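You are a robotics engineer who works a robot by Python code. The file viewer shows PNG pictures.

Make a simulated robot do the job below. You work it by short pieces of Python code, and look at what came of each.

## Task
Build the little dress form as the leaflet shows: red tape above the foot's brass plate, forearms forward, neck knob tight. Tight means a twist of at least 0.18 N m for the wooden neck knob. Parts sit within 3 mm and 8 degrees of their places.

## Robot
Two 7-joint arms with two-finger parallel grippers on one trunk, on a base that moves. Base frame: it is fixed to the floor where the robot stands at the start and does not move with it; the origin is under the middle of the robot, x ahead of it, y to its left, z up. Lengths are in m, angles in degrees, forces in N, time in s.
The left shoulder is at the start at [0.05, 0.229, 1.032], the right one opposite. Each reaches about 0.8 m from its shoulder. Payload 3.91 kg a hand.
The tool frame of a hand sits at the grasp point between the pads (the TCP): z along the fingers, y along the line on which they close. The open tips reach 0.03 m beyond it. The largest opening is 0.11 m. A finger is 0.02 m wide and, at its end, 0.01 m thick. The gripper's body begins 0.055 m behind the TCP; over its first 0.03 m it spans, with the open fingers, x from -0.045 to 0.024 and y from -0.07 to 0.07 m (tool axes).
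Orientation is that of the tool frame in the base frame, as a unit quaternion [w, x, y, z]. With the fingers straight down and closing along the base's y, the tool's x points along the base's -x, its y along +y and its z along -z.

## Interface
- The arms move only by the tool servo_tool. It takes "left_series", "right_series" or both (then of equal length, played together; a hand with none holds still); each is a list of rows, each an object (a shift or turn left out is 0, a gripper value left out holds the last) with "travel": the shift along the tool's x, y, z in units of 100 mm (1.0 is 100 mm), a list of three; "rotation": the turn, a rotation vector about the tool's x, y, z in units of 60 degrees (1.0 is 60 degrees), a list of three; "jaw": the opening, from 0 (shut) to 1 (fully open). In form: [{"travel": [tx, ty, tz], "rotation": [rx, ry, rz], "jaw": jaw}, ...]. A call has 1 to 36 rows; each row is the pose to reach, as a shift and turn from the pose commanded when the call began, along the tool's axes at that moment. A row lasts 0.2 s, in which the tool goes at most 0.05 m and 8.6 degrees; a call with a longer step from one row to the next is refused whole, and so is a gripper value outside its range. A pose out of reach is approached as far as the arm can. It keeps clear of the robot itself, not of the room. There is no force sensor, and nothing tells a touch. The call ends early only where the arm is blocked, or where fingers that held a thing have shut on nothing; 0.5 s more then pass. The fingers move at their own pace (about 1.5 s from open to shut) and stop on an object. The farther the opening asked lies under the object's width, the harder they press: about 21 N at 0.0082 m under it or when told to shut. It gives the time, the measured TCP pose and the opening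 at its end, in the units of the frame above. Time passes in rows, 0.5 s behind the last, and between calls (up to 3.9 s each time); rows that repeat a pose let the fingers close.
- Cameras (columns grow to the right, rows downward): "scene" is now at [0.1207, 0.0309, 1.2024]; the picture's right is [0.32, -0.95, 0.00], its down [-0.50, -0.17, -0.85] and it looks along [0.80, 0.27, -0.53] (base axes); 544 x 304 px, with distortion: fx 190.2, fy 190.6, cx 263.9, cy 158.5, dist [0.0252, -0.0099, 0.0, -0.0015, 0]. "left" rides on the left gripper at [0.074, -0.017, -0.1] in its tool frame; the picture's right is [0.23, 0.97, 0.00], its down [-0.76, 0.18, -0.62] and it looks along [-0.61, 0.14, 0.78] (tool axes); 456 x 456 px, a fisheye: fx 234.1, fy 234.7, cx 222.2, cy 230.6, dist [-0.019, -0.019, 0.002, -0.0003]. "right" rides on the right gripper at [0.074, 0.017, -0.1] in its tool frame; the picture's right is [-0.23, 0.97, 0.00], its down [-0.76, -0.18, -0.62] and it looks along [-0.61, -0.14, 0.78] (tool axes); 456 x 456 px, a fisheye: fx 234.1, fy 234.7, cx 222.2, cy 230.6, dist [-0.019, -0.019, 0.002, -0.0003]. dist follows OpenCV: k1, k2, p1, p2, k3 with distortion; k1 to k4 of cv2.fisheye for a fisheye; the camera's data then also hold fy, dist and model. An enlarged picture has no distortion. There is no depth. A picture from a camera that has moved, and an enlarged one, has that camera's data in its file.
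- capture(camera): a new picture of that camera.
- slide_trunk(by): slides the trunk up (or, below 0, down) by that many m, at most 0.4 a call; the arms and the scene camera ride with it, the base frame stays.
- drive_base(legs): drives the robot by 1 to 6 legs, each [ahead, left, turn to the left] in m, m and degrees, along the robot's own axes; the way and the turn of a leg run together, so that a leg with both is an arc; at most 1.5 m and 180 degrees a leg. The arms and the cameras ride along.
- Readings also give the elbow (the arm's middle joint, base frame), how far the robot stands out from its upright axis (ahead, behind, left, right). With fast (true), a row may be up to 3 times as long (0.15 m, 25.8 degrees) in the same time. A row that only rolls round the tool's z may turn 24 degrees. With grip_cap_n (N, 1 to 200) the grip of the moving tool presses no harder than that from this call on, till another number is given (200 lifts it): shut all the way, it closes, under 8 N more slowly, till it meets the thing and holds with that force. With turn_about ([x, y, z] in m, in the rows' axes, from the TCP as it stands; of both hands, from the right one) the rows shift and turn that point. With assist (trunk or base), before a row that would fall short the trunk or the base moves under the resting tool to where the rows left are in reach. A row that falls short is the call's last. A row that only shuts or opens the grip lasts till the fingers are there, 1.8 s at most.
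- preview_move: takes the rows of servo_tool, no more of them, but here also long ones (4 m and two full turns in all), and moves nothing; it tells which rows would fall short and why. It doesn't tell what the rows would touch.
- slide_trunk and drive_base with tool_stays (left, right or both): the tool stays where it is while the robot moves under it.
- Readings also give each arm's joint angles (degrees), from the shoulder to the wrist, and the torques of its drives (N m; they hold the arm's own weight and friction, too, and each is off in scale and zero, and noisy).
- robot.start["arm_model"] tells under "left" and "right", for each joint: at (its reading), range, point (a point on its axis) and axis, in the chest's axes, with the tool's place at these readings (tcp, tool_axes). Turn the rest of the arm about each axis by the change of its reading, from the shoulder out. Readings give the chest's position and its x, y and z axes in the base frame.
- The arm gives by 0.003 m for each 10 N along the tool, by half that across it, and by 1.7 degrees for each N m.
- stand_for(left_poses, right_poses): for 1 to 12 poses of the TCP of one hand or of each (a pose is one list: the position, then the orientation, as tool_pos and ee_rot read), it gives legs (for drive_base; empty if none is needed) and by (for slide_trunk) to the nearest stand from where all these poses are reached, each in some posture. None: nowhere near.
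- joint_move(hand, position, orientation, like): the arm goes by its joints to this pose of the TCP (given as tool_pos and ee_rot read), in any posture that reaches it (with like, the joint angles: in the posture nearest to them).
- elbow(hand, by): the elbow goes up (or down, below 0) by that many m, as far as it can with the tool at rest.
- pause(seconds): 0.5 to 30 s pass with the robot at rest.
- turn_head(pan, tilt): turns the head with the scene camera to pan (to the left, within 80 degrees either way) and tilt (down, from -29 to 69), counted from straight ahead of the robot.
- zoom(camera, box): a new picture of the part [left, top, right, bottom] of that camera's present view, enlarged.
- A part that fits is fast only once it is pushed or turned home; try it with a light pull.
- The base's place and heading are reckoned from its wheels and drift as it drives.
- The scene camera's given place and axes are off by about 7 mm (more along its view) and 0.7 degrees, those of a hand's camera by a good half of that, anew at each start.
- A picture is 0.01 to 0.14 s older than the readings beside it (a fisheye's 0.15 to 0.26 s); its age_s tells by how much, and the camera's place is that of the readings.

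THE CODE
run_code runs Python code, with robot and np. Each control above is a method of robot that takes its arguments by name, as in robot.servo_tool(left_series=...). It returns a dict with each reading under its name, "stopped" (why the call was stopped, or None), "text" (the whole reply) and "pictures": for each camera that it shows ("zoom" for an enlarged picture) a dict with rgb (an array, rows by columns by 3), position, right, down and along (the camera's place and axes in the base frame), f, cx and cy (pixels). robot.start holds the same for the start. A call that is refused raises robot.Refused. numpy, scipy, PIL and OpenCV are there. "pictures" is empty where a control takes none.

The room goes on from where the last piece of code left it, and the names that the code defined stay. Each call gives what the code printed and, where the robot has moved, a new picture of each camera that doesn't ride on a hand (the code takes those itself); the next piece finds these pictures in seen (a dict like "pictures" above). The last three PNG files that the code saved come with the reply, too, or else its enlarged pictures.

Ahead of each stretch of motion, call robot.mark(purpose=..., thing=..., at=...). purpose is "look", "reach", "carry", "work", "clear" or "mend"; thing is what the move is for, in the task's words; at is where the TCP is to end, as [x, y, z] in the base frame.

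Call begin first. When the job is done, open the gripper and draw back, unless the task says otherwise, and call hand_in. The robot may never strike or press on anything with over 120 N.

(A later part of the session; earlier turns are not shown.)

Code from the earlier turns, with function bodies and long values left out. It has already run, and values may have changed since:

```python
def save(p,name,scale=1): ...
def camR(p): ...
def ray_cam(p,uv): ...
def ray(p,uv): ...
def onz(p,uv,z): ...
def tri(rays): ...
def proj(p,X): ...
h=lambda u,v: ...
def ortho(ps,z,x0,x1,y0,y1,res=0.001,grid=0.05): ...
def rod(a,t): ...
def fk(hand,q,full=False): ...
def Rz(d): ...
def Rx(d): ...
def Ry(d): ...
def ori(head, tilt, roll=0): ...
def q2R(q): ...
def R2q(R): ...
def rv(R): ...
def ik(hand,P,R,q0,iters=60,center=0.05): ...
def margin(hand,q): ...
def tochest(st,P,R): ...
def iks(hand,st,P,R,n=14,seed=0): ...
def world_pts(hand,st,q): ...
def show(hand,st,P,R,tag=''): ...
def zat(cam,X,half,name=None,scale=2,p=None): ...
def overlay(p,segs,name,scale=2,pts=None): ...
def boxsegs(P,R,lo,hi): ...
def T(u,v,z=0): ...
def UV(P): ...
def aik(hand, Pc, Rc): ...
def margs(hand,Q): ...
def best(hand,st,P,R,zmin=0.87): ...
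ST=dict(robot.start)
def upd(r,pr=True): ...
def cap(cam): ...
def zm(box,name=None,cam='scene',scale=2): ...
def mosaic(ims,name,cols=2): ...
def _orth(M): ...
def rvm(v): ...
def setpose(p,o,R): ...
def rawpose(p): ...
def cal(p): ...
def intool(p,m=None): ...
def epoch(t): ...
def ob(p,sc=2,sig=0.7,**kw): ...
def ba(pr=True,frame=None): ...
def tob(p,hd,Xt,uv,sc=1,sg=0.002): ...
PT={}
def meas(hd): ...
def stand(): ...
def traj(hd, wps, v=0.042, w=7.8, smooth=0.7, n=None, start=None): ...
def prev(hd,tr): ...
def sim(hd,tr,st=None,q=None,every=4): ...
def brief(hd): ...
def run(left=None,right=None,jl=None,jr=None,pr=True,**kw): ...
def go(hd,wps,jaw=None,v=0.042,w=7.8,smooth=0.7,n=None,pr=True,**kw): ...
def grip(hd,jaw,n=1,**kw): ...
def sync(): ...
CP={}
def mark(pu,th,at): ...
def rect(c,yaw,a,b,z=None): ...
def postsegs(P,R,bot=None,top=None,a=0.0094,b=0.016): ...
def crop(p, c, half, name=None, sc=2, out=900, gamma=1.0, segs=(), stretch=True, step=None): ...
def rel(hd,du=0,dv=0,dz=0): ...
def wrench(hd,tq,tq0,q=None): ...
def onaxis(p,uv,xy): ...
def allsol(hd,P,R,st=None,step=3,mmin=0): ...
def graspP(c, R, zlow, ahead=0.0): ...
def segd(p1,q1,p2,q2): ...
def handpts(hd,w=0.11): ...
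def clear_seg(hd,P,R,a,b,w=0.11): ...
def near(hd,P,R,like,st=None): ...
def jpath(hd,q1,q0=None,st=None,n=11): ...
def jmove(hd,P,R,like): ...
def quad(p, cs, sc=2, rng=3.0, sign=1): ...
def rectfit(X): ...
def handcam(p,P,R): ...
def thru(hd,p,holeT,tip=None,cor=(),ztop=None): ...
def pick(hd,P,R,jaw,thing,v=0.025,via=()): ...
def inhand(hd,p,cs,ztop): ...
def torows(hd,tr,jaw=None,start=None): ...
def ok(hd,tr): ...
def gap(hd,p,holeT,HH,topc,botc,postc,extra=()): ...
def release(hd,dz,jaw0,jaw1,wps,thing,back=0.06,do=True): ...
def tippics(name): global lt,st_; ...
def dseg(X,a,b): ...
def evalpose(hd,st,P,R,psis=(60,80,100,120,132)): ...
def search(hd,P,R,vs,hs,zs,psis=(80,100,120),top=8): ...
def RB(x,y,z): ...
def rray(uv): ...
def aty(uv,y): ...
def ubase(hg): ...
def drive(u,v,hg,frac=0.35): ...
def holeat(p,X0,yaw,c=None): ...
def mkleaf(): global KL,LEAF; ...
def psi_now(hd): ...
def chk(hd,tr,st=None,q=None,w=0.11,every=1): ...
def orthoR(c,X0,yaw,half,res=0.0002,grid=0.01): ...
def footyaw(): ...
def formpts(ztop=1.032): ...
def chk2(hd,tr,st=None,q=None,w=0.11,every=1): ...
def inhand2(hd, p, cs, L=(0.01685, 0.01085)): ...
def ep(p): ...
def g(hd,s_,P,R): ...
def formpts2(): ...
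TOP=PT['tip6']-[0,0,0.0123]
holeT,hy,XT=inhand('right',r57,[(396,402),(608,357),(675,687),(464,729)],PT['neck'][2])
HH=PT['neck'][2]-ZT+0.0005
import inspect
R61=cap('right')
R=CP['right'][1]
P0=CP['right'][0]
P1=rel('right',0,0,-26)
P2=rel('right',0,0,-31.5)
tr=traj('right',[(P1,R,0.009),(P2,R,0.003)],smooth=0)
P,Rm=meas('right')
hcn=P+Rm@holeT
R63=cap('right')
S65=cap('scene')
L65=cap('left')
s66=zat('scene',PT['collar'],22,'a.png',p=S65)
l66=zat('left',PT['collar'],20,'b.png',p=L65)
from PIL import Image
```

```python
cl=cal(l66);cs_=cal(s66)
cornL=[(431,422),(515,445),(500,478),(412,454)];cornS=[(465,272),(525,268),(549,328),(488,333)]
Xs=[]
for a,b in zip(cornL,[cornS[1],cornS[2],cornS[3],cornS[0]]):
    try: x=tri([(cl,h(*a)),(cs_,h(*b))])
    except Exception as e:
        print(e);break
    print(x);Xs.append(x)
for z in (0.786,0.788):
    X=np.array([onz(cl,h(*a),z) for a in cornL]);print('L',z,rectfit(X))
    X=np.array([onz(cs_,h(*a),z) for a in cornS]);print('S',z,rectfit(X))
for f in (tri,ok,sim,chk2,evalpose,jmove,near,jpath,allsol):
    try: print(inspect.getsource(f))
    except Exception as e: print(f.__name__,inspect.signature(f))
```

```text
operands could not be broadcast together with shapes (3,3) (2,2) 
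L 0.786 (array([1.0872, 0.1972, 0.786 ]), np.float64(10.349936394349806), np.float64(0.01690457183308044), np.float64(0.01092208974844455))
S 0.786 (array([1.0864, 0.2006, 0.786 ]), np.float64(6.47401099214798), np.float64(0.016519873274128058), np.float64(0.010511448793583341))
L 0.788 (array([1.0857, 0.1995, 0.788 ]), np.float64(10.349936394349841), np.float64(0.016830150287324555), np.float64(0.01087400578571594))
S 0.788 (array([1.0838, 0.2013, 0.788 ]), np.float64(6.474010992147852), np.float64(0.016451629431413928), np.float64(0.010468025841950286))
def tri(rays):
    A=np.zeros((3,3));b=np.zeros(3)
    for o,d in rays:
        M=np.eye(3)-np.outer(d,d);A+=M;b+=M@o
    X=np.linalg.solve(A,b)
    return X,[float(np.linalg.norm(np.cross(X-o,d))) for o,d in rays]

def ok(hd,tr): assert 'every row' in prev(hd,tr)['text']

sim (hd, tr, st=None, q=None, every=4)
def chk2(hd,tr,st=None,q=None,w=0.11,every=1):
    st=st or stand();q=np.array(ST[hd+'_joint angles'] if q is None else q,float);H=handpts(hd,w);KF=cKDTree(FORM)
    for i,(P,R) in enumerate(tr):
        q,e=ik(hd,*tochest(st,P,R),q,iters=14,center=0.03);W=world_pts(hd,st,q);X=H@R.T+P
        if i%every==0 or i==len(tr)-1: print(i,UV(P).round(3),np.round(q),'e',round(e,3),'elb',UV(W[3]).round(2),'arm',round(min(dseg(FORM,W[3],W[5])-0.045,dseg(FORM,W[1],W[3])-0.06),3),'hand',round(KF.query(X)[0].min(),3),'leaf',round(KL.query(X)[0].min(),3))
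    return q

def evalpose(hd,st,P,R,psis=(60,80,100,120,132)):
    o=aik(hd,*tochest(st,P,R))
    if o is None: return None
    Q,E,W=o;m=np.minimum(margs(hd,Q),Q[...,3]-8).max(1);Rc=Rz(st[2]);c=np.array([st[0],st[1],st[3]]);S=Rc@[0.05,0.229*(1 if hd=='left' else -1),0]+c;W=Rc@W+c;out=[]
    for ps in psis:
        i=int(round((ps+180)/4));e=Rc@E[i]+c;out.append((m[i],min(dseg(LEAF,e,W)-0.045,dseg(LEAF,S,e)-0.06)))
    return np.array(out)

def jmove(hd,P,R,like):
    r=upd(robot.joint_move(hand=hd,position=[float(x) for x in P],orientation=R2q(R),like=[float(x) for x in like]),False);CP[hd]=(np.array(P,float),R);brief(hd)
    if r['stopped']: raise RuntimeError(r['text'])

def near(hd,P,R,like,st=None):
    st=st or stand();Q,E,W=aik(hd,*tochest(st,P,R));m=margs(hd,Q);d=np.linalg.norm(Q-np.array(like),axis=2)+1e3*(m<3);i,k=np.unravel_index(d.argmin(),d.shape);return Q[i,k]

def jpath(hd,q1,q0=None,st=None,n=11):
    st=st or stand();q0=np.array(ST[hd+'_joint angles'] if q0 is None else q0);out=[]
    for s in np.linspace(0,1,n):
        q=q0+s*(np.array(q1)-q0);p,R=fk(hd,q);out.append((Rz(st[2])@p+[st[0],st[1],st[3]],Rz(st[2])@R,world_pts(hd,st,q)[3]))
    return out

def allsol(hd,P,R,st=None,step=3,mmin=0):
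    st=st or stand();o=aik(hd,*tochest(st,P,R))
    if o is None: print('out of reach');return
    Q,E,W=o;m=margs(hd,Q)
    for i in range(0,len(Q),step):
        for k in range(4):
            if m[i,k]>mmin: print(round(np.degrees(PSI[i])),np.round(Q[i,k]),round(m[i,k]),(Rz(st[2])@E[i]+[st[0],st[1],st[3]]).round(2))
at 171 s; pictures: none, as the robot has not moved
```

```python
CC=np.array([1.0855,0.2000,0.787])
Rg=ori(10.35,39);Pg=graspP(CC,Rg,0.001);print(Pg,UV(Pg))
Ph=Pg+[0,0,0.04]-0.01*T(1,0,0)
P0,R0_=CP['right']
wps=[(T(0.93,0.08,1.15),ori(65,36)),(T(1.02,-0.01,0.98),ori(25,39)),(Ph,Rg)]
t2=release('right',0.0015,0.018,0.065,wps,'neck piece',back=0.055,do=False)
chk2('right',t2,w=0.065)
```

```text
[1.0748 0.198  0.8085] [ 1.0928 -0.0183  0.8085]
right 18 rows: every row is in reach
post clearance [0.032, 0.032, 0.036, 0.045, 0.061, 0.081, 0.104, 0.127, 0.147, 0.158, 0.175, 0.194, 0.203, 0.206, 0.21, 0.216, 0.219]
0 [ 96.  27. -65.  83. -70.  90. -30.] m 25 e 0.0 elb [0.72 0.06 1.15]
3 [101.  35. -66.  82. -68.  90. -26.] m 25 e 0.0 elb [0.7  0.02 1.16]
6 [101.  46. -70.  87. -75.  84. -13.] m 31 e 0.0 elb [ 0.68 -0.03  1.16]
9 [ 95.  52. -77.  90. -89.  69.   3.] m 46 e 0.0 elb [ 0.66 -0.06  1.13]
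12 [  87.   50.  -83.   85. -107.   57.   24.] m 57 e 0.0 elb [ 0.67 -0.05  1.1 ]
15 [  78.   39.  -88.   67. -119.   48.   36.] m 45 e 0.0 elb [0.7  0.   1.06]
16 [  77.   37.  -88.   63. -120.   46.   37.] m 44 e 0.0 elb [0.7  0.01 1.05]
0 [0.885 0.229 1.127] [ 96.  27. -65.  83. -70.  90. -30.] e 0.0 elb [ 0.72 -0.08  1.15] arm 0.15 hand 0.032 leaf 0.465
1 [0.885 0.214 1.15 ] [ 99.  28. -65.  81. -68.  92. -31.] e 0.0 elb [ 0.71 -0.09  1.16] arm 0.177 hand 0.032 leaf 0.464
2 [0.889 0.194 1.162] [100.  30. -65.  80. -67.  92. -30.] e 0.0 elb [ 0.71 -0.1   1.17] arm 0.199 hand 0.037 leaf 0.454
3 [0.898 0.168 1.161] [101.  35. -66.  82. -68.  90. -26.] e 0.0 elb [ 0.69 -0.12  1.16] arm 0.213 hand 0.045 leaf 0.431
4 [0.907 0.142 1.157] [101.  39. -68.  84. -70.  88. -21.] e 0.0 elb [ 0.68 -0.14  1.16] arm 0.228 hand 0.061 leaf 0.404
5 [0.917 0.116 1.154] [101.  42. -69.  85. -72.  86. -17.] e 0.0 elb [ 0.67 -0.15  1.16] arm 0.242 hand 0.069 leaf 0.379
6 [0.927 0.091 1.15 ] [101.  46. -70.  87. -75.  84. -13.] e 0.0 elb [ 0.66 -0.16  1.16] arm 0.253 hand 0.076 leaf 0.356
7 [0.94 0.07 1.13] [100.  49. -72.  88. -79.  80.  -8.] e 0.0 elb [ 0.65 -0.17  1.15] arm 0.245 hand 0.077 leaf 0.332
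8 [0.957 0.053 1.098] [ 97.  51. -74.  90. -84.  74.  -3.] e 0.0 elb [ 0.64 -0.18  1.14] arm 0.225 hand 0.087 leaf 0.305
9 [0.974 0.036 1.066] [ 95.  52. -77.  90. -89.  69.   3.] e 0.0 elb [ 0.64 -0.19  1.13] arm 0.207 hand 0.107 leaf 0.281
10 [0.991 0.019 1.034] [ 92.  52. -79.  90. -95.  65.  10.] e 0.0 elb [ 0.64 -0.19  1.12] arm 0.192 hand 0.11 leaf 0.262
11 [1.008 0.002 1.002] [  89.   52.  -81.   88. -102.   61.   17.] e 0.0 elb [ 0.64 -0.19  1.11] arm 0.18 hand 0.125 leaf 0.248
12 [ 1.026 -0.01   0.968] [  87.   50.  -83.   85. -107.   57.   24.] e 0.0 elb [ 0.65 -0.18  1.1 ] arm 0.168 hand 0.134 leaf 0.245
13 [ 1.043 -0.013  0.932] [  84.   47.  -85.   80. -112.   54.   29.] e 0.0 elb [ 0.66 -0.17  1.08] arm 0.158 hand 0.147 leaf 0.254
14 [ 1.06  -0.015  0.895] [  81.   43.  -87.   74. -116.   51.   33.] e 0.0 elb [ 0.67 -0.15  1.07] arm 0.154 hand 0.154 leaf 0.258
15 [ 1.077 -0.017  0.861] [  78.   39.  -88.   67. -119.   48.   36.] e 0.0 elb [ 0.68 -0.13  1.06] arm 0.156 hand 0.15 leaf 0.268
16 [ 1.083 -0.018  0.849] [  77.   37.  -88.   63. -120.   46.   37.] e 0.0 elb [ 0.69 -0.12  1.05] arm 0.159 hand 0.15 leaf 0.272
at 171 s; pictures: scene
```

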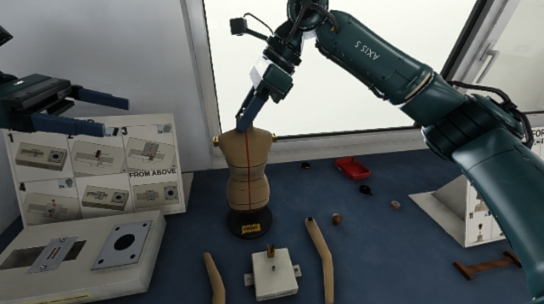

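```python
release('right',0.0015,0.018,0.06,wps,'neck piece',back=0.055)
R67=cap('right');r68=zat('right',CC,45,'a.png',p=R67)
l68=zat('left',TOP-[0,0,0.02],22,'b.png')
```

```text
right 18 rows: every row is in reach
post clearance [0.029, 0.029, 0.035, 0.044, 0.061, 0.082, 0.106, 0.129, 0.147, 0.158, 0.175, 0.194, 0.203, 0.206, 0.21, 0.216, 0.219]
t 175.8 right P [1.0629 0.1973 0.8505] err mm [-2.1  1.2  2. ] rot [ 0.03 -0.05 -0.12] w 0.0604
   q [73.4, 36.7, -80.4, 64.4, -123.4, 50.0, 35.6] elb [0.6973, 0.014, 1.0342] chest [0.3325, 0.3553, 1.1043]
   tq [16.22, 2.44, 5.51, 1.12, -0.21, -0.41, 0.06]
at 176 s; pictures: scene, a.png, b.png
```

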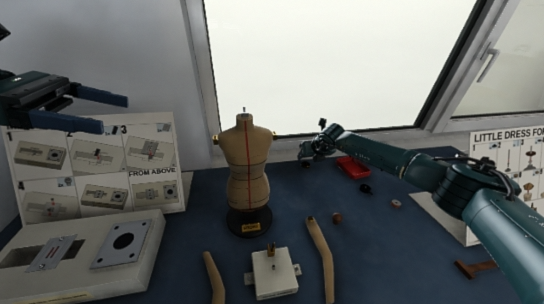

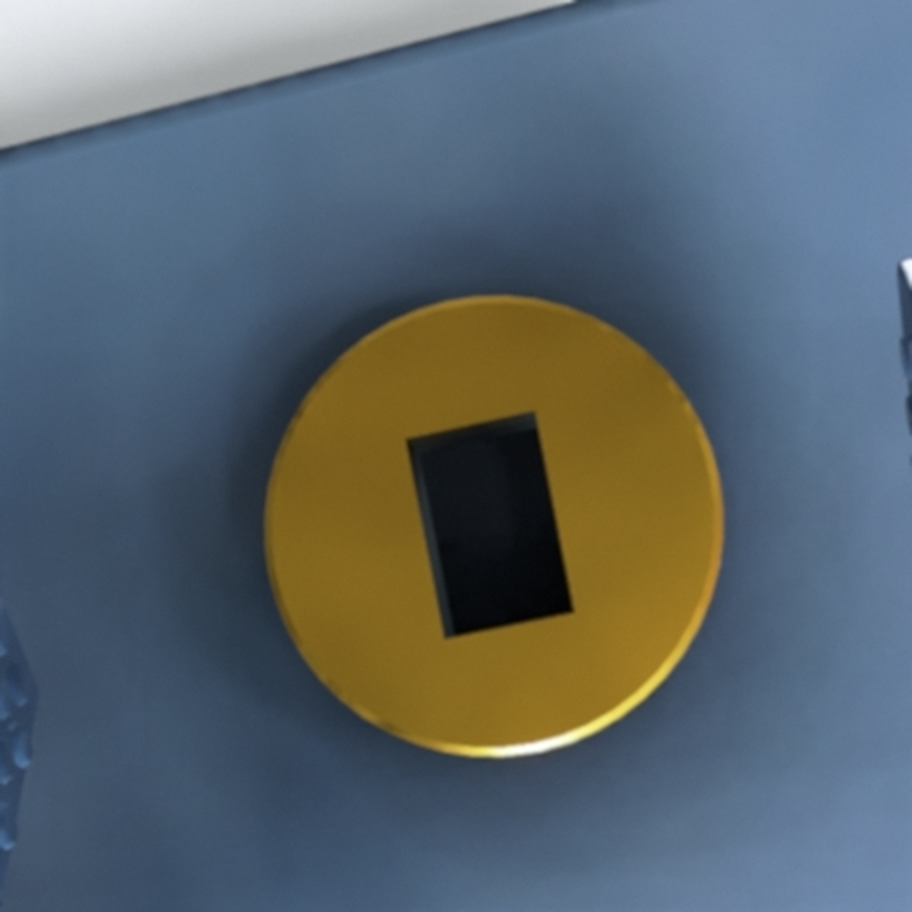

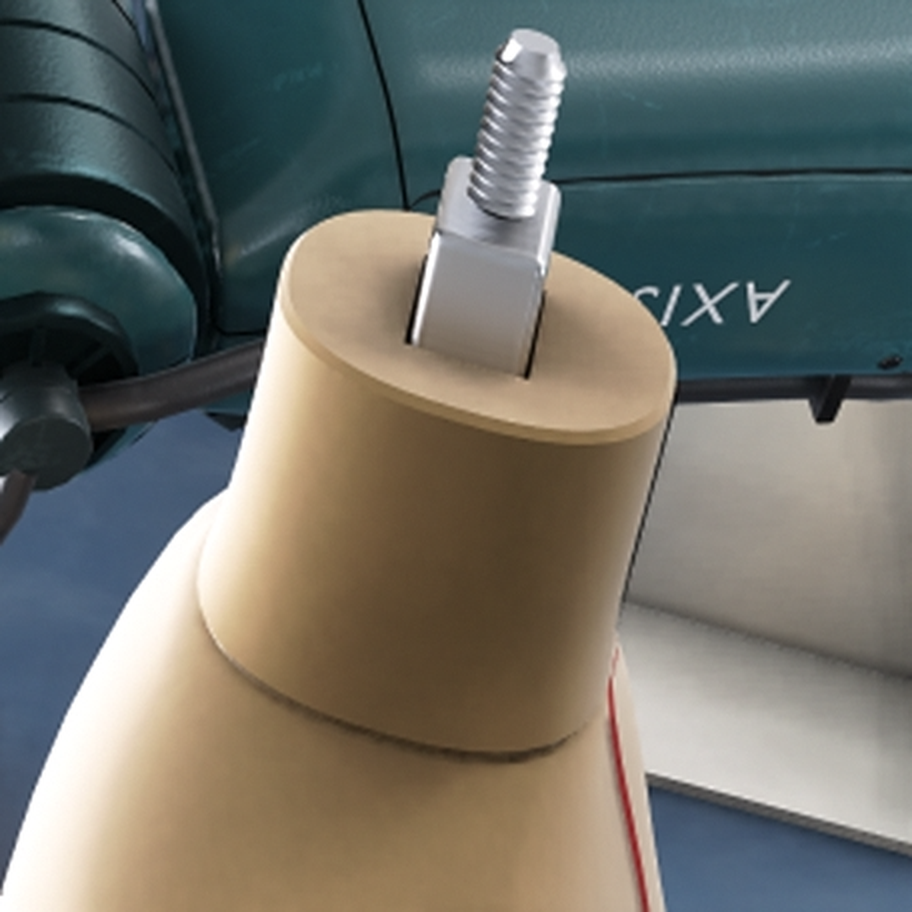

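```python
cs=quad(r68,[(407,439),(536,411),(574,611),(444,639)])
P,Rm=meas('right');Rm=_orth(Rm+CP['right'][1]);c=handcam(r68,P,Rm)
for z in (0.786,0.788,0.79):
    X=np.array([onz(c,uv,z) for uv in cs]);print(z,rectfit(X))
print('dia',np.linalg.norm(onz(c,h(265,525),0.787)-onz(c,h(724,525),0.787)))
# thickness by the left camera
cl=cal(l66);a=onz(cl,h(468,516),0.788);print(a,[ (z,proj(cl,a-[0,0,z])[0]*2) for z in (0.007,0.008,0.009)])
cl2=cal(l68)
a=onz(cl2,h(413,346),1.104);print(UV(a),[(z,proj(cl2,a+[0,0,z])[0]*2) for z in (0.008,0.010,0.012)])
b=onz(cl2,h(523,376),1.104);print(UV(b),np.linalg.norm(a-b))
```

```text
0.786 (array([1.0829, 0.2009, 0.786 ]), np.float64(10.889710565358419), np.float64(0.01704195223567601), np.float64(0.010962667691707378))
0.788 (array([1.0827, 0.2008, 0.788 ]), np.float64(10.889710565358413), np.float64(0.016860234935162484), np.float64(0.010845773432656887))
0.79 (array([1.0825, 0.2006, 0.79  ]), np.float64(10.889710565358454), np.float64(0.016678517634648955), np.float64(0.010728879173606385))
dia 0.03827437250635494
[1.0755 0.2169 0.788 ] [(0.007, array([470.6474, 546.2897])), (0.008, array([471.0926, 550.6449])), (0.009, array([471.5367, 554.9894]))]
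[0.8896 0.2409 1.104 ] [(0.008, array([432.7639, 243.9003])), (0.01, array([437.9773, 217.7608])), (0.012, array([443.2519, 191.3152]))]
[0.8798 0.2405 1.104 ] 0.009792423368579993
at 176 s; pictures: none, as the robot has not moved
```

```python
CC=np.array([1.0829,0.2008,0.7875]);Rg=ori(10.9,39);Pg=graspP(CC,Rg,0.001,ahead=0.0)
r=pick('right',Pg,Rg,0.02,'brass collar',v=0.015)
R69=cap('right');r70=zat('right',CC,60,'a.png',p=R69)
l70=zat('left',CC,20,'b.png')
```

```text
t 177.8 right P [1.0723 0.1986 0.8091] err mm [-1.2  0.6  1.8] rot [ 0.06 -0.45 -0.3 ] w 0.0368
   q [70.1, 33.2, -80.7, 57.2, -123.6, 44.3, 33.0] elb [0.6976, 0.0307, 1.0132] chest [0.3345, 0.3547, 1.1035]
   tq [12.43, 3.66, 3.14, 0.83, -0.01, -0.09, 0.05]
at 178 s; pictures: scene, a.png, b.png
```

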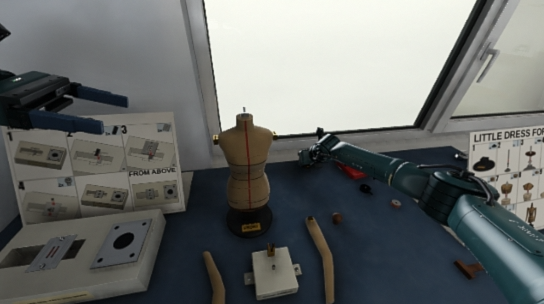

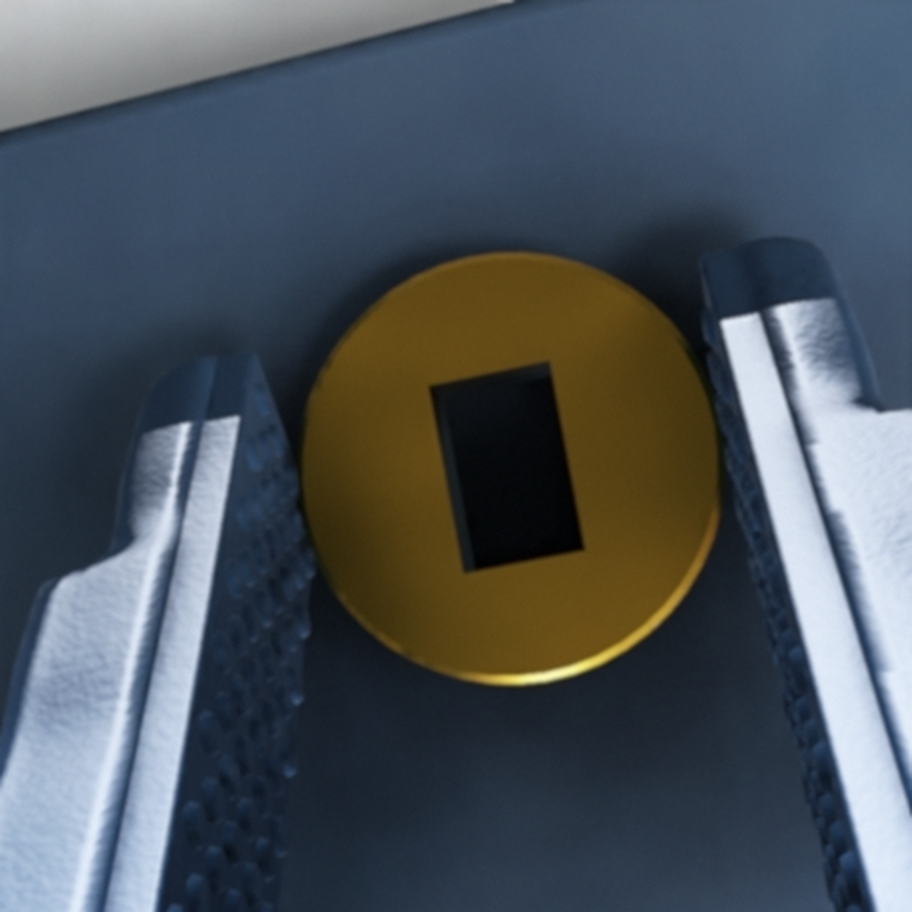

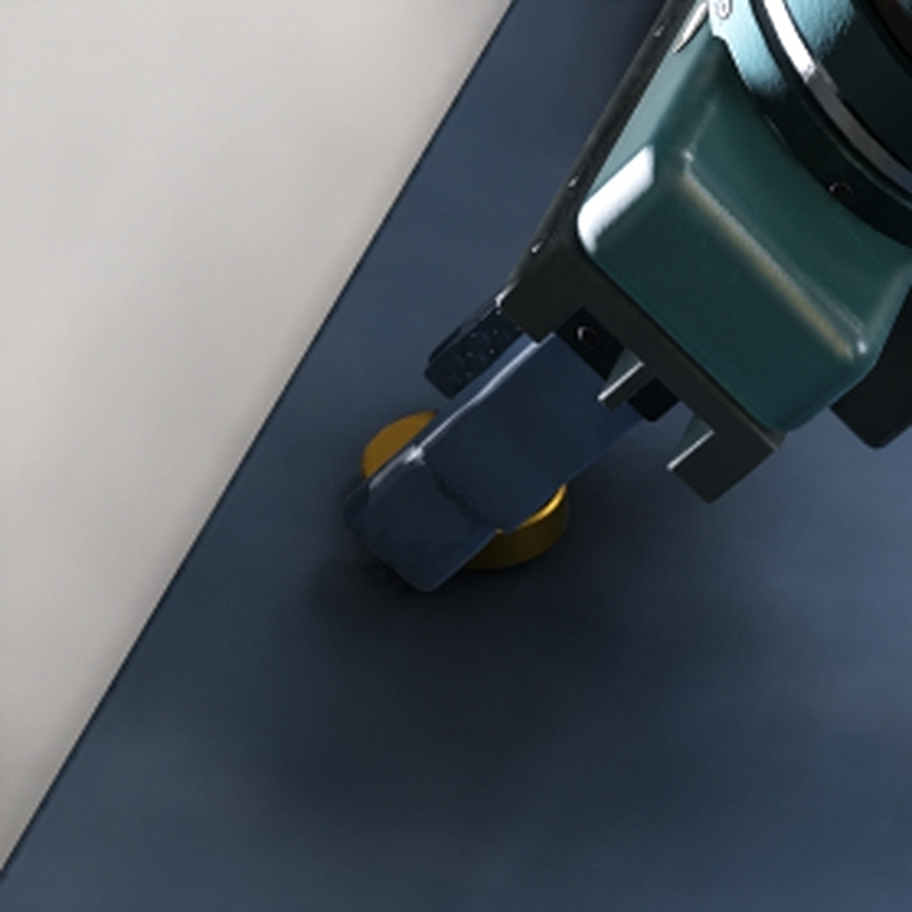

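```python
holeT,hy,_=inhand('right',r70,[(430,386),(550,362),(584,549),(464,574)],0.788)
HH=0.008
# where the stud is now, by the left and scene cameras
s71=zat('scene',TOP,20,'a.png');l71=zat('left',TOP,19,'b.png')
print(TOP,UV(TOP))
print(proj(cal(s71),TOP+[0,0,0.0123])*2,proj(cal(l71),TOP+[0,0,0.0123])*2)
```

```text
hole [1.084  0.2008 0.788 ] 10.890322655073996 0.01660425278717992 0.01067753185613052
[0.8201 0.4093 1.1151] [0.8848 0.2391 1.1151]
[[499.4504 117.5855]] [[452.4153 291.1803]]
at 178 s; pictures: a.png, b.png
```

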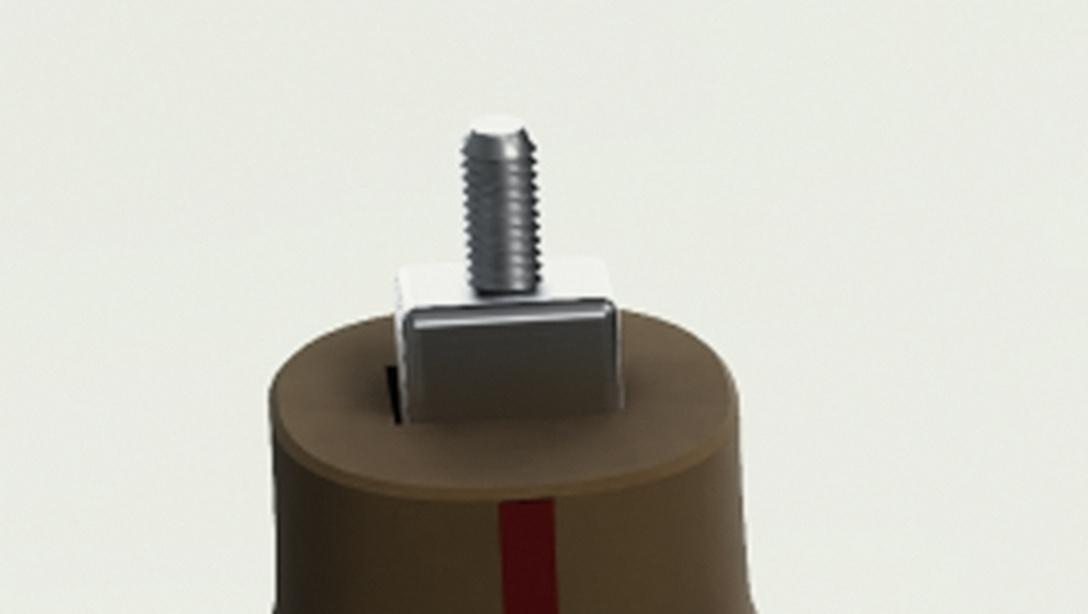

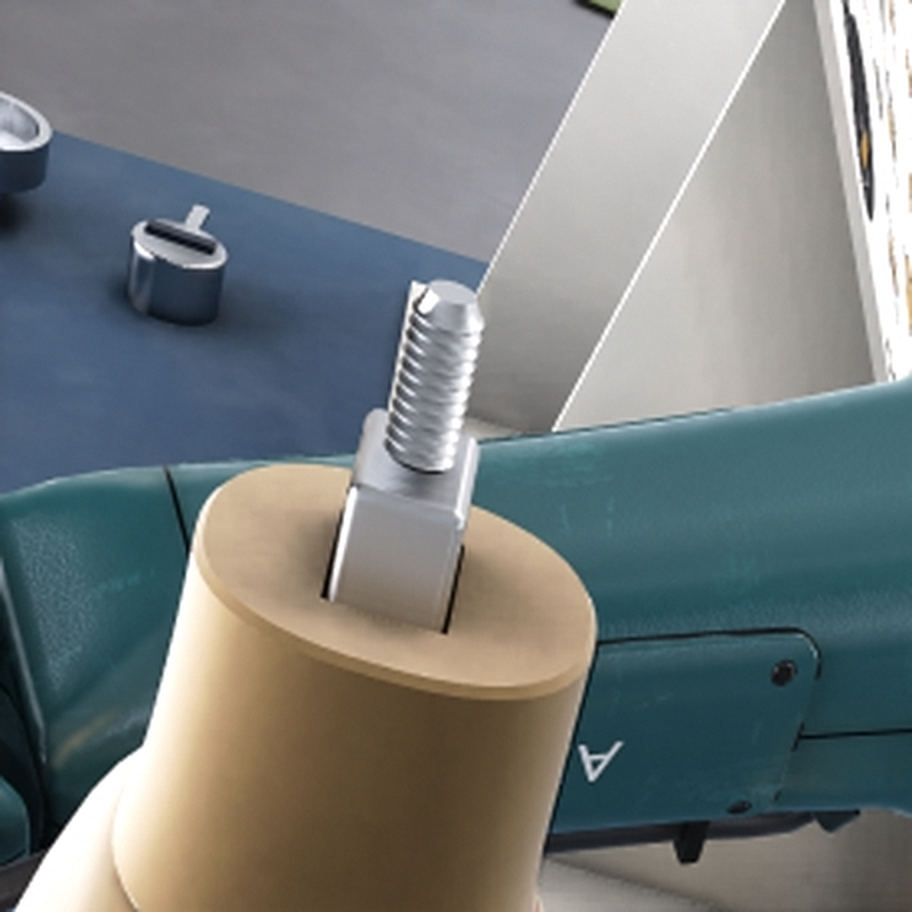

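```python
holeT,hy,_=inhand('right',r70,[(430,386),(550,362),(584,549),(464,574)],0.7862)
P0,R0_=CP['right']
Rp=Rz(101.4-hy)@R0_
Pp=T(0.885,0.2398,1.1274+0.004+HH)-Rp@holeT
print(UV(Pp))
tr=traj('right',[(P0+[0,0,0.03],R0_,0.02),(T(1.01,0.0,1.0),Rz(22)@R0_),(T(0.91,0.12,1.175),Rz(70)@R0_),(Pp+[0,0,0.012],Rp),(Pp,Rp,0.008)])
ok('right',tr);chk2('right',tr,w=0.04)
print([UV(P+R@holeT).round(3) for P,R in tr[-7:]])
```

```text
hole [1.0842 0.201  0.7862] 10.890322655073952 0.01681156993166953 0.01081084923228611
[0.8852 0.2278 1.1623]
right 18 rows: every row is in reach
0 [ 1.091 -0.018  0.814] [  71.   33.  -81.   58. -123.   45.   33.] e 0.0 elb [ 0.69 -0.11  1.02] arm 0.169 hand 0.162 leaf 0.278
1 [ 1.09  -0.018  0.833] [  73.   35.  -81.   60. -122.   47.   33.] e 0.0 elb [ 0.69 -0.12  1.03] arm 0.166 hand 0.157 leaf 0.274
2 [ 1.078 -0.015  0.864] [  75.   39.  -81.   67. -119.   50.   30.] e 0.0 elb [ 0.68 -0.13  1.04] arm 0.159 hand 0.155 leaf 0.264
3 [ 1.06  -0.011  0.9  ] [  78.   43.  -80.   74. -115.   53.   26.] e 0.0 elb [ 0.67 -0.15  1.06] arm 0.158 hand 0.154 leaf 0.254
4 [ 1.042 -0.007  0.936] [  80.   47.  -79.   80. -110.   56.   21.] e 0.0 elb [ 0.66 -0.17  1.07] arm 0.162 hand 0.144 leaf 0.25
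5 [ 1.024 -0.003  0.973] [  83.   50.  -77.   85. -105.   60.   16.] e 0.0 elb [ 0.65 -0.18  1.08] arm 0.173 hand 0.134 leaf 0.249
6 [1.006 0.006 1.006] [  86.   52.  -75.   88. -100.   63.   11.] e 0.0 elb [ 0.64 -0.19  1.09] arm 0.186 hand 0.124 leaf 0.25
7 [0.99  0.024 1.035] [ 88.  52. -73.  89. -94.  66.   4.] e 0.0 elb [ 0.64 -0.19  1.1 ] arm 0.196 hand 0.109 leaf 0.265
8 [0.974 0.043 1.063] [ 91.  51. -72.  90. -88.  70.  -2.] e 0.0 elb [ 0.64 -0.19  1.11] arm 0.206 hand 0.104 leaf 0.286
9 [0.958 0.062 1.091] [ 93.  50. -70.  90. -83.  74.  -8.] e 0.0 elb [ 0.65 -0.18  1.12] arm 0.218 hand 0.09 leaf 0.31
10 [0.942 0.081 1.118] [ 96.  48. -68.  88. -78.  78. -13.] e 0.0 elb [ 0.65 -0.17  1.13] arm 0.232 hand 0.073 leaf 0.332
11 [0.926 0.1   1.146] [ 98.  45. -67.  86. -73.  82. -17.] e 0.0 elb [ 0.66 -0.16  1.15] arm 0.246 hand 0.072 leaf 0.357
12 [0.912 0.123 1.169] [101.  42. -66.  84. -68.  86. -22.] e 0.0 elb [ 0.67 -0.15  1.16] arm 0.252 hand 0.084 leaf 0.386
13 [0.901 0.159 1.175] [101.  37. -66.  82. -66.  87. -25.] e 0.0 elb [ 0.69 -0.13  1.16] arm 0.232 hand 0.057 leaf 0.416
14 [0.892 0.199 1.175] [102.  32. -66.  80. -64.  87. -29.] e 0.0 elb [ 0.7  -0.11  1.17] arm 0.206 hand 0.033 leaf 0.445
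15 [0.886 0.225 1.172] [102.  28. -67.  79. -62.  87. -31.] e 0.0 elb [ 0.71 -0.09  1.17] arm 0.188 hand 0.025 leaf 0.463
16 [0.885 0.228 1.165] [101.  28. -67.  80. -62.  86. -32.] e 0.0 elb [ 0.71 -0.09  1.17] arm 0.181 hand 0.021 leaf 0.461
17 [0.885 0.228 1.162] [101.  29. -68.  80. -62.  86. -32.] e 0.0 elb [ 0.71 -0.09  1.17] arm 0.179 hand 0.02 leaf 0.46
[array([0.932, 0.111, 1.123]), array([0.916, 0.134, 1.146]), array([0.904, 0.171, 1.152]), array([0.893, 0.211, 1.152]), array([0.886, 0.237, 1.149]), array([0.885, 0.24 , 1.142]), array([0.885, 0.24 , 1.139])]
at 178 s; pictures: scene
```

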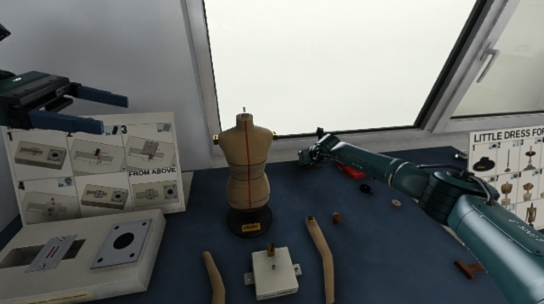

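```python
mark('carry','brass collar',Pp)
r=run(right=tr)
P,Rm=meas('right');hcn=P+Rm@holeT
R72=cap('right');r73=zat('right',hcn,38,'a.png',p=R72);l73=zat('left',TOP+[0,0,0.01],28,'b.png')
print(UV(hcn))
```

```text
t 181.9 right P [0.8229 0.4002 1.1623] err mm [ 0.2  1.9 -0. ] rot [ 0.13 -0.18  0.06] w 0.0368
   q [97.8, 27.4, -63.1, 80.1, -65.7, 88.3, -31.2] elb [0.7146, 0.0586, 1.1546] chest [0.3347, 0.3549, 1.1082]
   tq [14.2, 2.08, 5.3, -0.35, 0.5, -0.52, -0.02]
[0.8856 0.2417 1.1394]
at 182 s; pictures: scene, a.png, b.png
```

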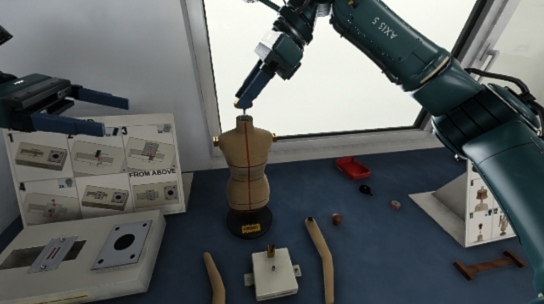

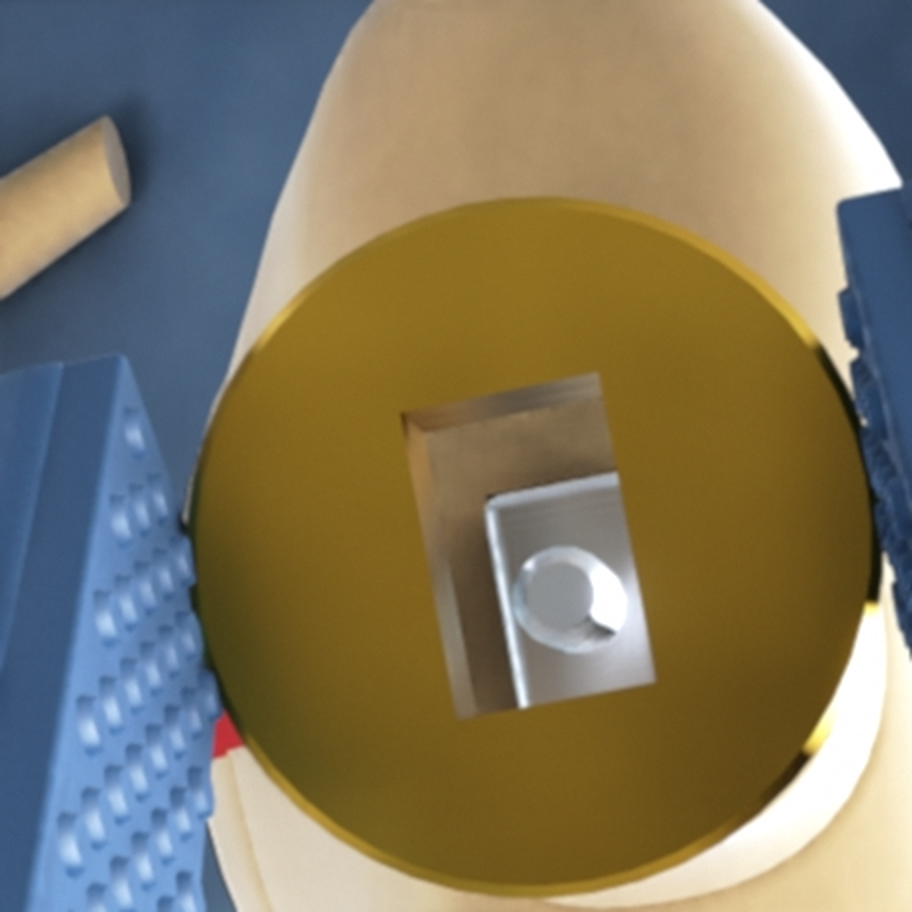

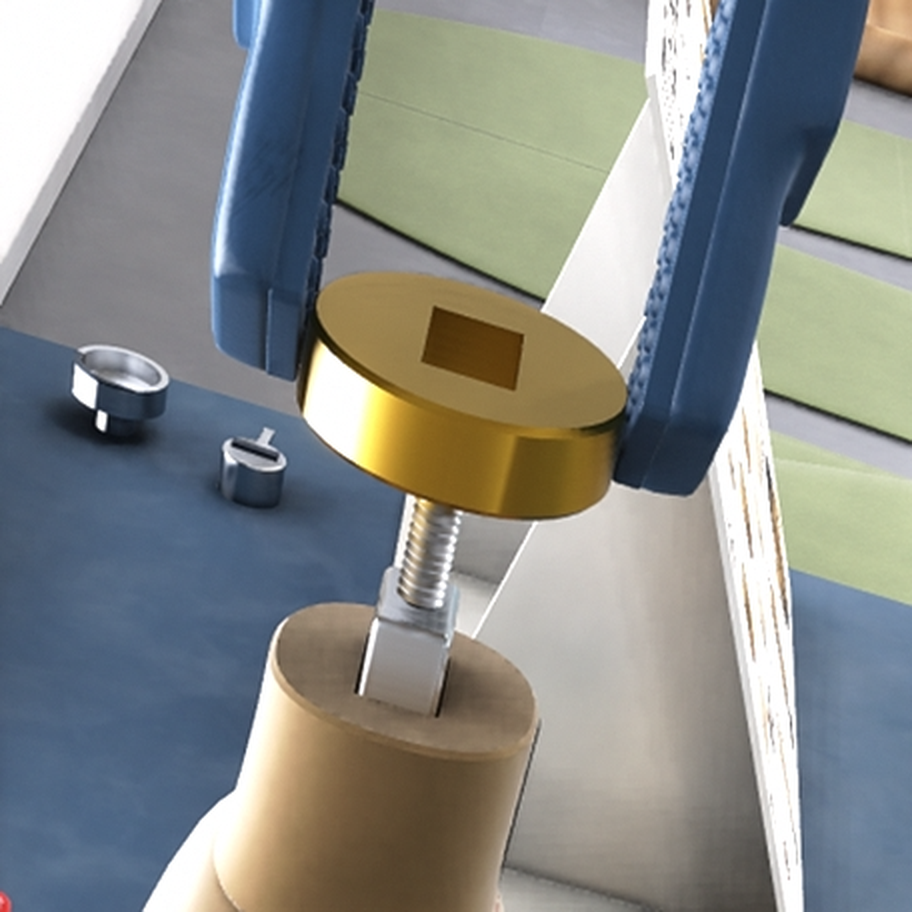

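```python
for HH in (0.008,0.009,0.010):
    mv,hh=gap('right',r73,holeT,HH,(401,412),(424,433),(485,497))
```

```text
top corner [-5.4025  8.3884  0.    ] bottom-top [ 0.0584 -0.2344 -8.    ] post-bottom [  1.1085  -2.4341 -16.2482]
move [ 0.5585 -1.8841] height 16.248217516036334
top corner [-5.4025  8.3884  0.    ] bottom-top [-0.0637 -0.0918 -9.    ] post-bottom [  1.2306  -2.5768 -15.2482]
move [ 0.6806 -2.0268] height 15.248217516036444
top corner [-5.4025  8.3884  0.    ] bottom-top [ -0.1857   0.0508 -10.    ] post-bottom [  1.3526  -2.7194 -14.2482]
move [ 0.8026 -2.1694] height 14.248217516036332
at 182 s; pictures: none, as the robot has not moved
```

```python
HH=0.009
R=CP['right'][1]
P1=rel('right',0.55,-1.5,-2);P2=rel('right',0.55,-1.5,-13)
mark('carry','brass collar',P2)
tr=traj('right',[(P1,R,0.004),(P2,R,0.006)],smooth=0)
r=run(right=tr)
P,Rm=meas('right');hcn=P+Rm@holeT
R74=cap('right');r75=zat('right',hcn,38,'a.png',p=R74)
print(P,UV(hcn))
```

```text
t 182.9 right P [0.8247 0.3973 1.1491] err mm [ 1.2  0.4 -0.2] rot [-0.04 -0.04  0.12] w 0.0368
   q [96.1, 28.6, -63.4, 81.8, -66.4, 87.2, -31.5] elb [0.7193, 0.0536, 1.1454] chest [0.3348, 0.3548, 1.1082]
   tq [14.24, 1.22, 5.53, -0.15, 0.54, -0.59, 0.01]
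[0.8247 0.3973 1.1491] [0.8868 0.2384 1.1261]
at 183 s; pictures: scene, a.png
```

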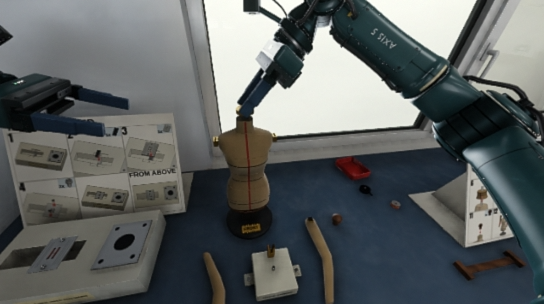

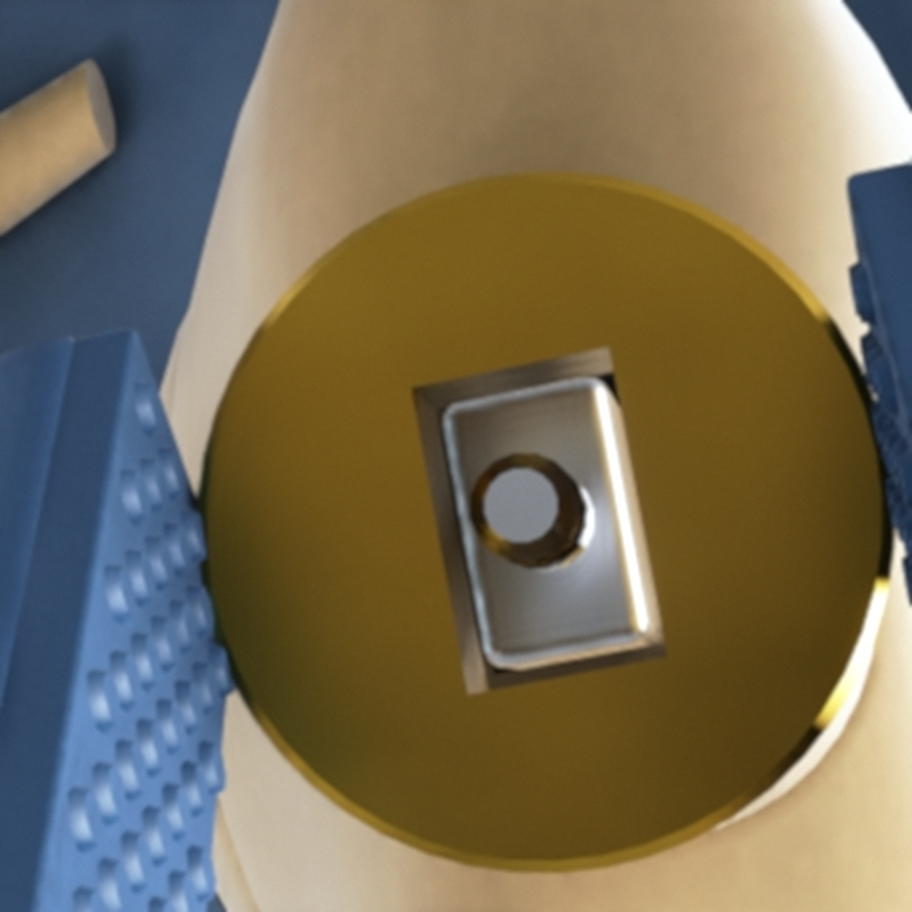

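```python
mv,hh=gap('right',r75,holeT,HH,(413,387),(438,408),(441,405))
R=CP['right'][1]
P1=rel('right',0.55*mv[0],0.55*mv[1],-0.7);P2=rel('right',0.55*mv[0],0.55*mv[1],-6)
tr=traj('right',[(P1,R,0.002),(P2,R,0.002)],smooth=0)
r=run(right=tr)
P,Rm=meas('right');hcn=P+Rm@holeT
R76=cap('right');r77=zat('right',hcn,38,'a.png',p=R76);l77=zat('left',TOP,22,'b.png')
print(P,UV(hcn))
```

```text
top corner [-5.386   8.4256  0.    ] bottom-top [ 0.0369 -0.1206 -9.    ] post-bottom [-0.0443  0.4252 -2.0341]
move [-0.5943  0.9752] height 2.034120162442532
t 183.9 right P [0.8234 0.3991 1.1426] err mm [ 0.3  1.7 -0.7] rot [-0.04 -0.04  0.12] w 0.0368
   q [95.5, 28.7, -63.6, 82.5, -66.6, 86.6, -31.5] elb [0.717, 0.0521, 1.1425] chest [0.3347, 0.3549, 1.1082]
   tq [13.72, 0.78, 5.91, -0.02, 0.47, -0.66, 0.01]
[0.8234 0.3991 1.1426] [0.8858 0.2405 1.1196]
at 184 s; pictures: scene, a.png, b.png
```

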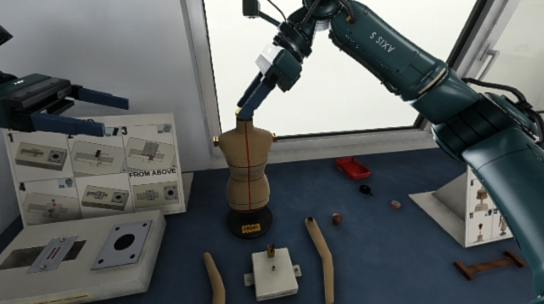

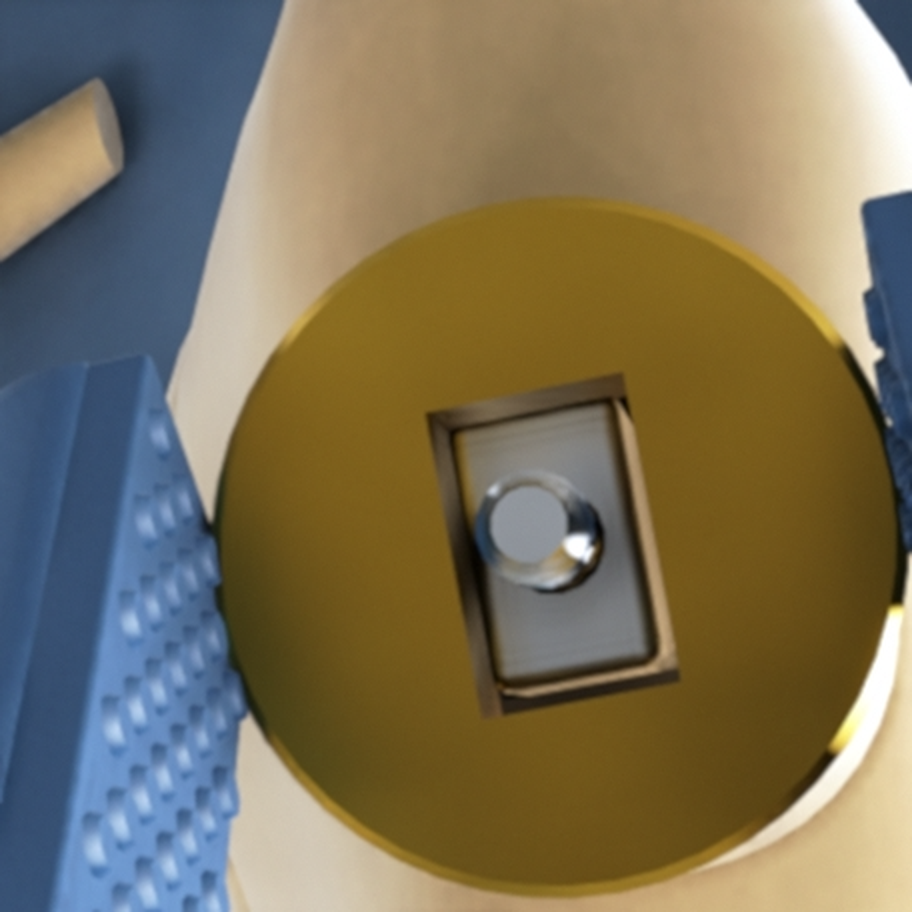

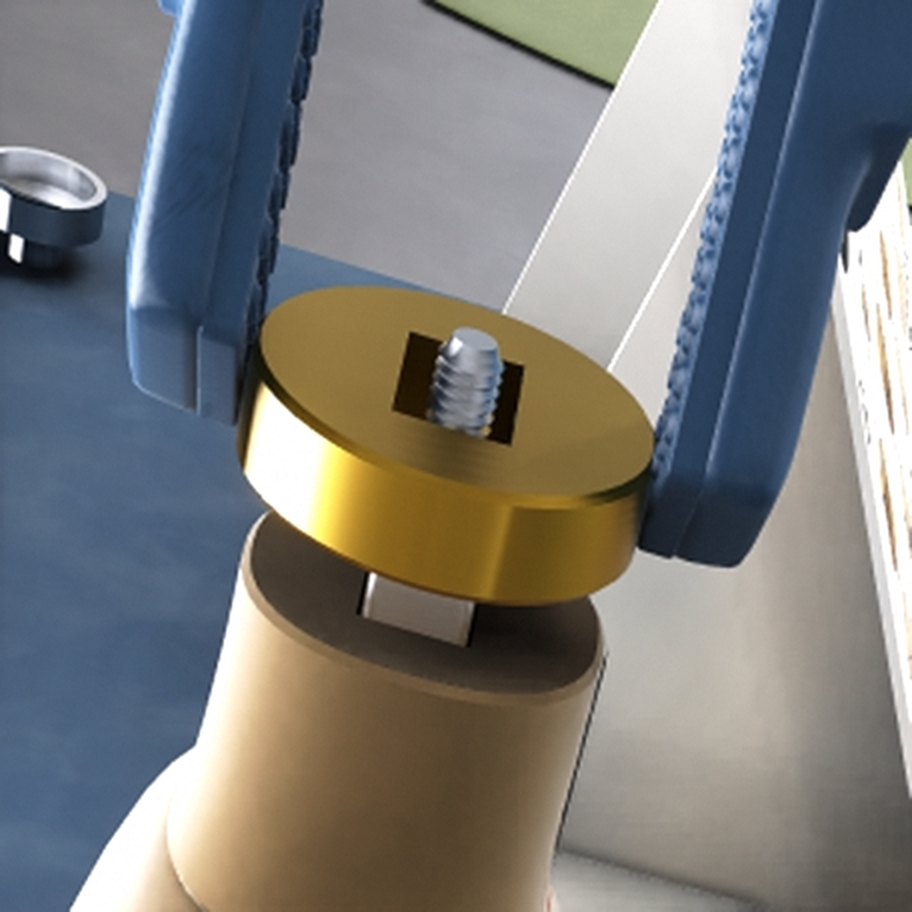

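```python
for nm,p,cs in (('l73',l73,[(434,306),(524,335),(516,390),(422,361)]),('l77',l77,[(409,331),(524,365),(512,445),(392,410)])):
    c=cal(p)
    for z in np.arange(1.118,1.146,0.002):
        X=np.array([onz(c,h(*uv),z) for uv in cs]);hc,hy_,la,lb=rectfit(X)
        if abs(UV(hc)[1]-0.24)<0.008: print(nm,round(z,3),UV(hc),round(hy_,1),round(la*1000,2),round(lb*1000,2))
print(proj(cal(l77),TOP+[0,0,0.0123])*2)
s78=zat('scene',TOP,20,'a.png')
```

```text
l73 1.14 [0.884  0.2352 1.14  ] 101.8 17.03 11.06
l73 1.142 [0.884  0.2417 1.142 ] 101.8 16.69 10.84
l77 1.122 [0.8849 0.2362 1.122 ] 102.4 17.19 10.97
l77 1.124 [0.8849 0.2417 1.124 ] 102.4 16.9 10.79
l77 1.126 [0.8849 0.2471 1.126 ] 102.4 16.61 10.6
[[471.9888 331.4112]]
at 184 s; pictures: a.png
```

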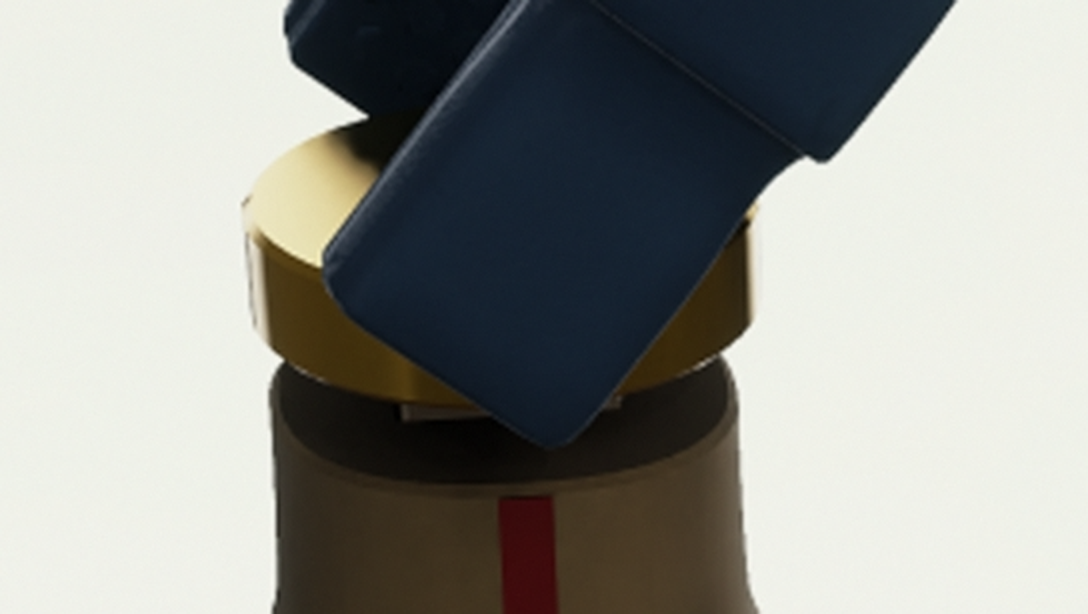

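```python
R=CP['right'][1]
P2=rel('right',-0.25,0.0,-6.5)
mark('carry','brass collar',P2)
tr=traj('right',[(P2,R,0.002)],smooth=0)
r=run(right=tr)
P,Rm=meas('right');hcn=P+Rm@holeT
R79=cap('right');r80=zat('right',hcn,38,'a.png',p=R79);l80=zat('left',TOP,22,'b.png')
KN=np.array([0.82,0.155,0.80]);s80=zat('scene',KN,24,'c.png')
print(P,UV(hcn))
```

```text
t 184.9 right P [0.8235 0.398  1.1371] err mm [0.6 0.7 0.3] rot [-0.04 -0.04  0.12] w 0.0368
   q [94.8, 29.1, -63.7, 83.1, -66.9, 86.1, -31.6] elb [0.717, 0.0517, 1.1365] chest [0.3347, 0.3549, 1.1082]
   tq [14.05, 1.39, 5.62, 0.73, 0.4, -0.67, 0.0]
[0.8235 0.398  1.1371] [0.8857 0.2394 1.1141]
at 185 s; pictures: scene, a.png, b.png, c.png
```

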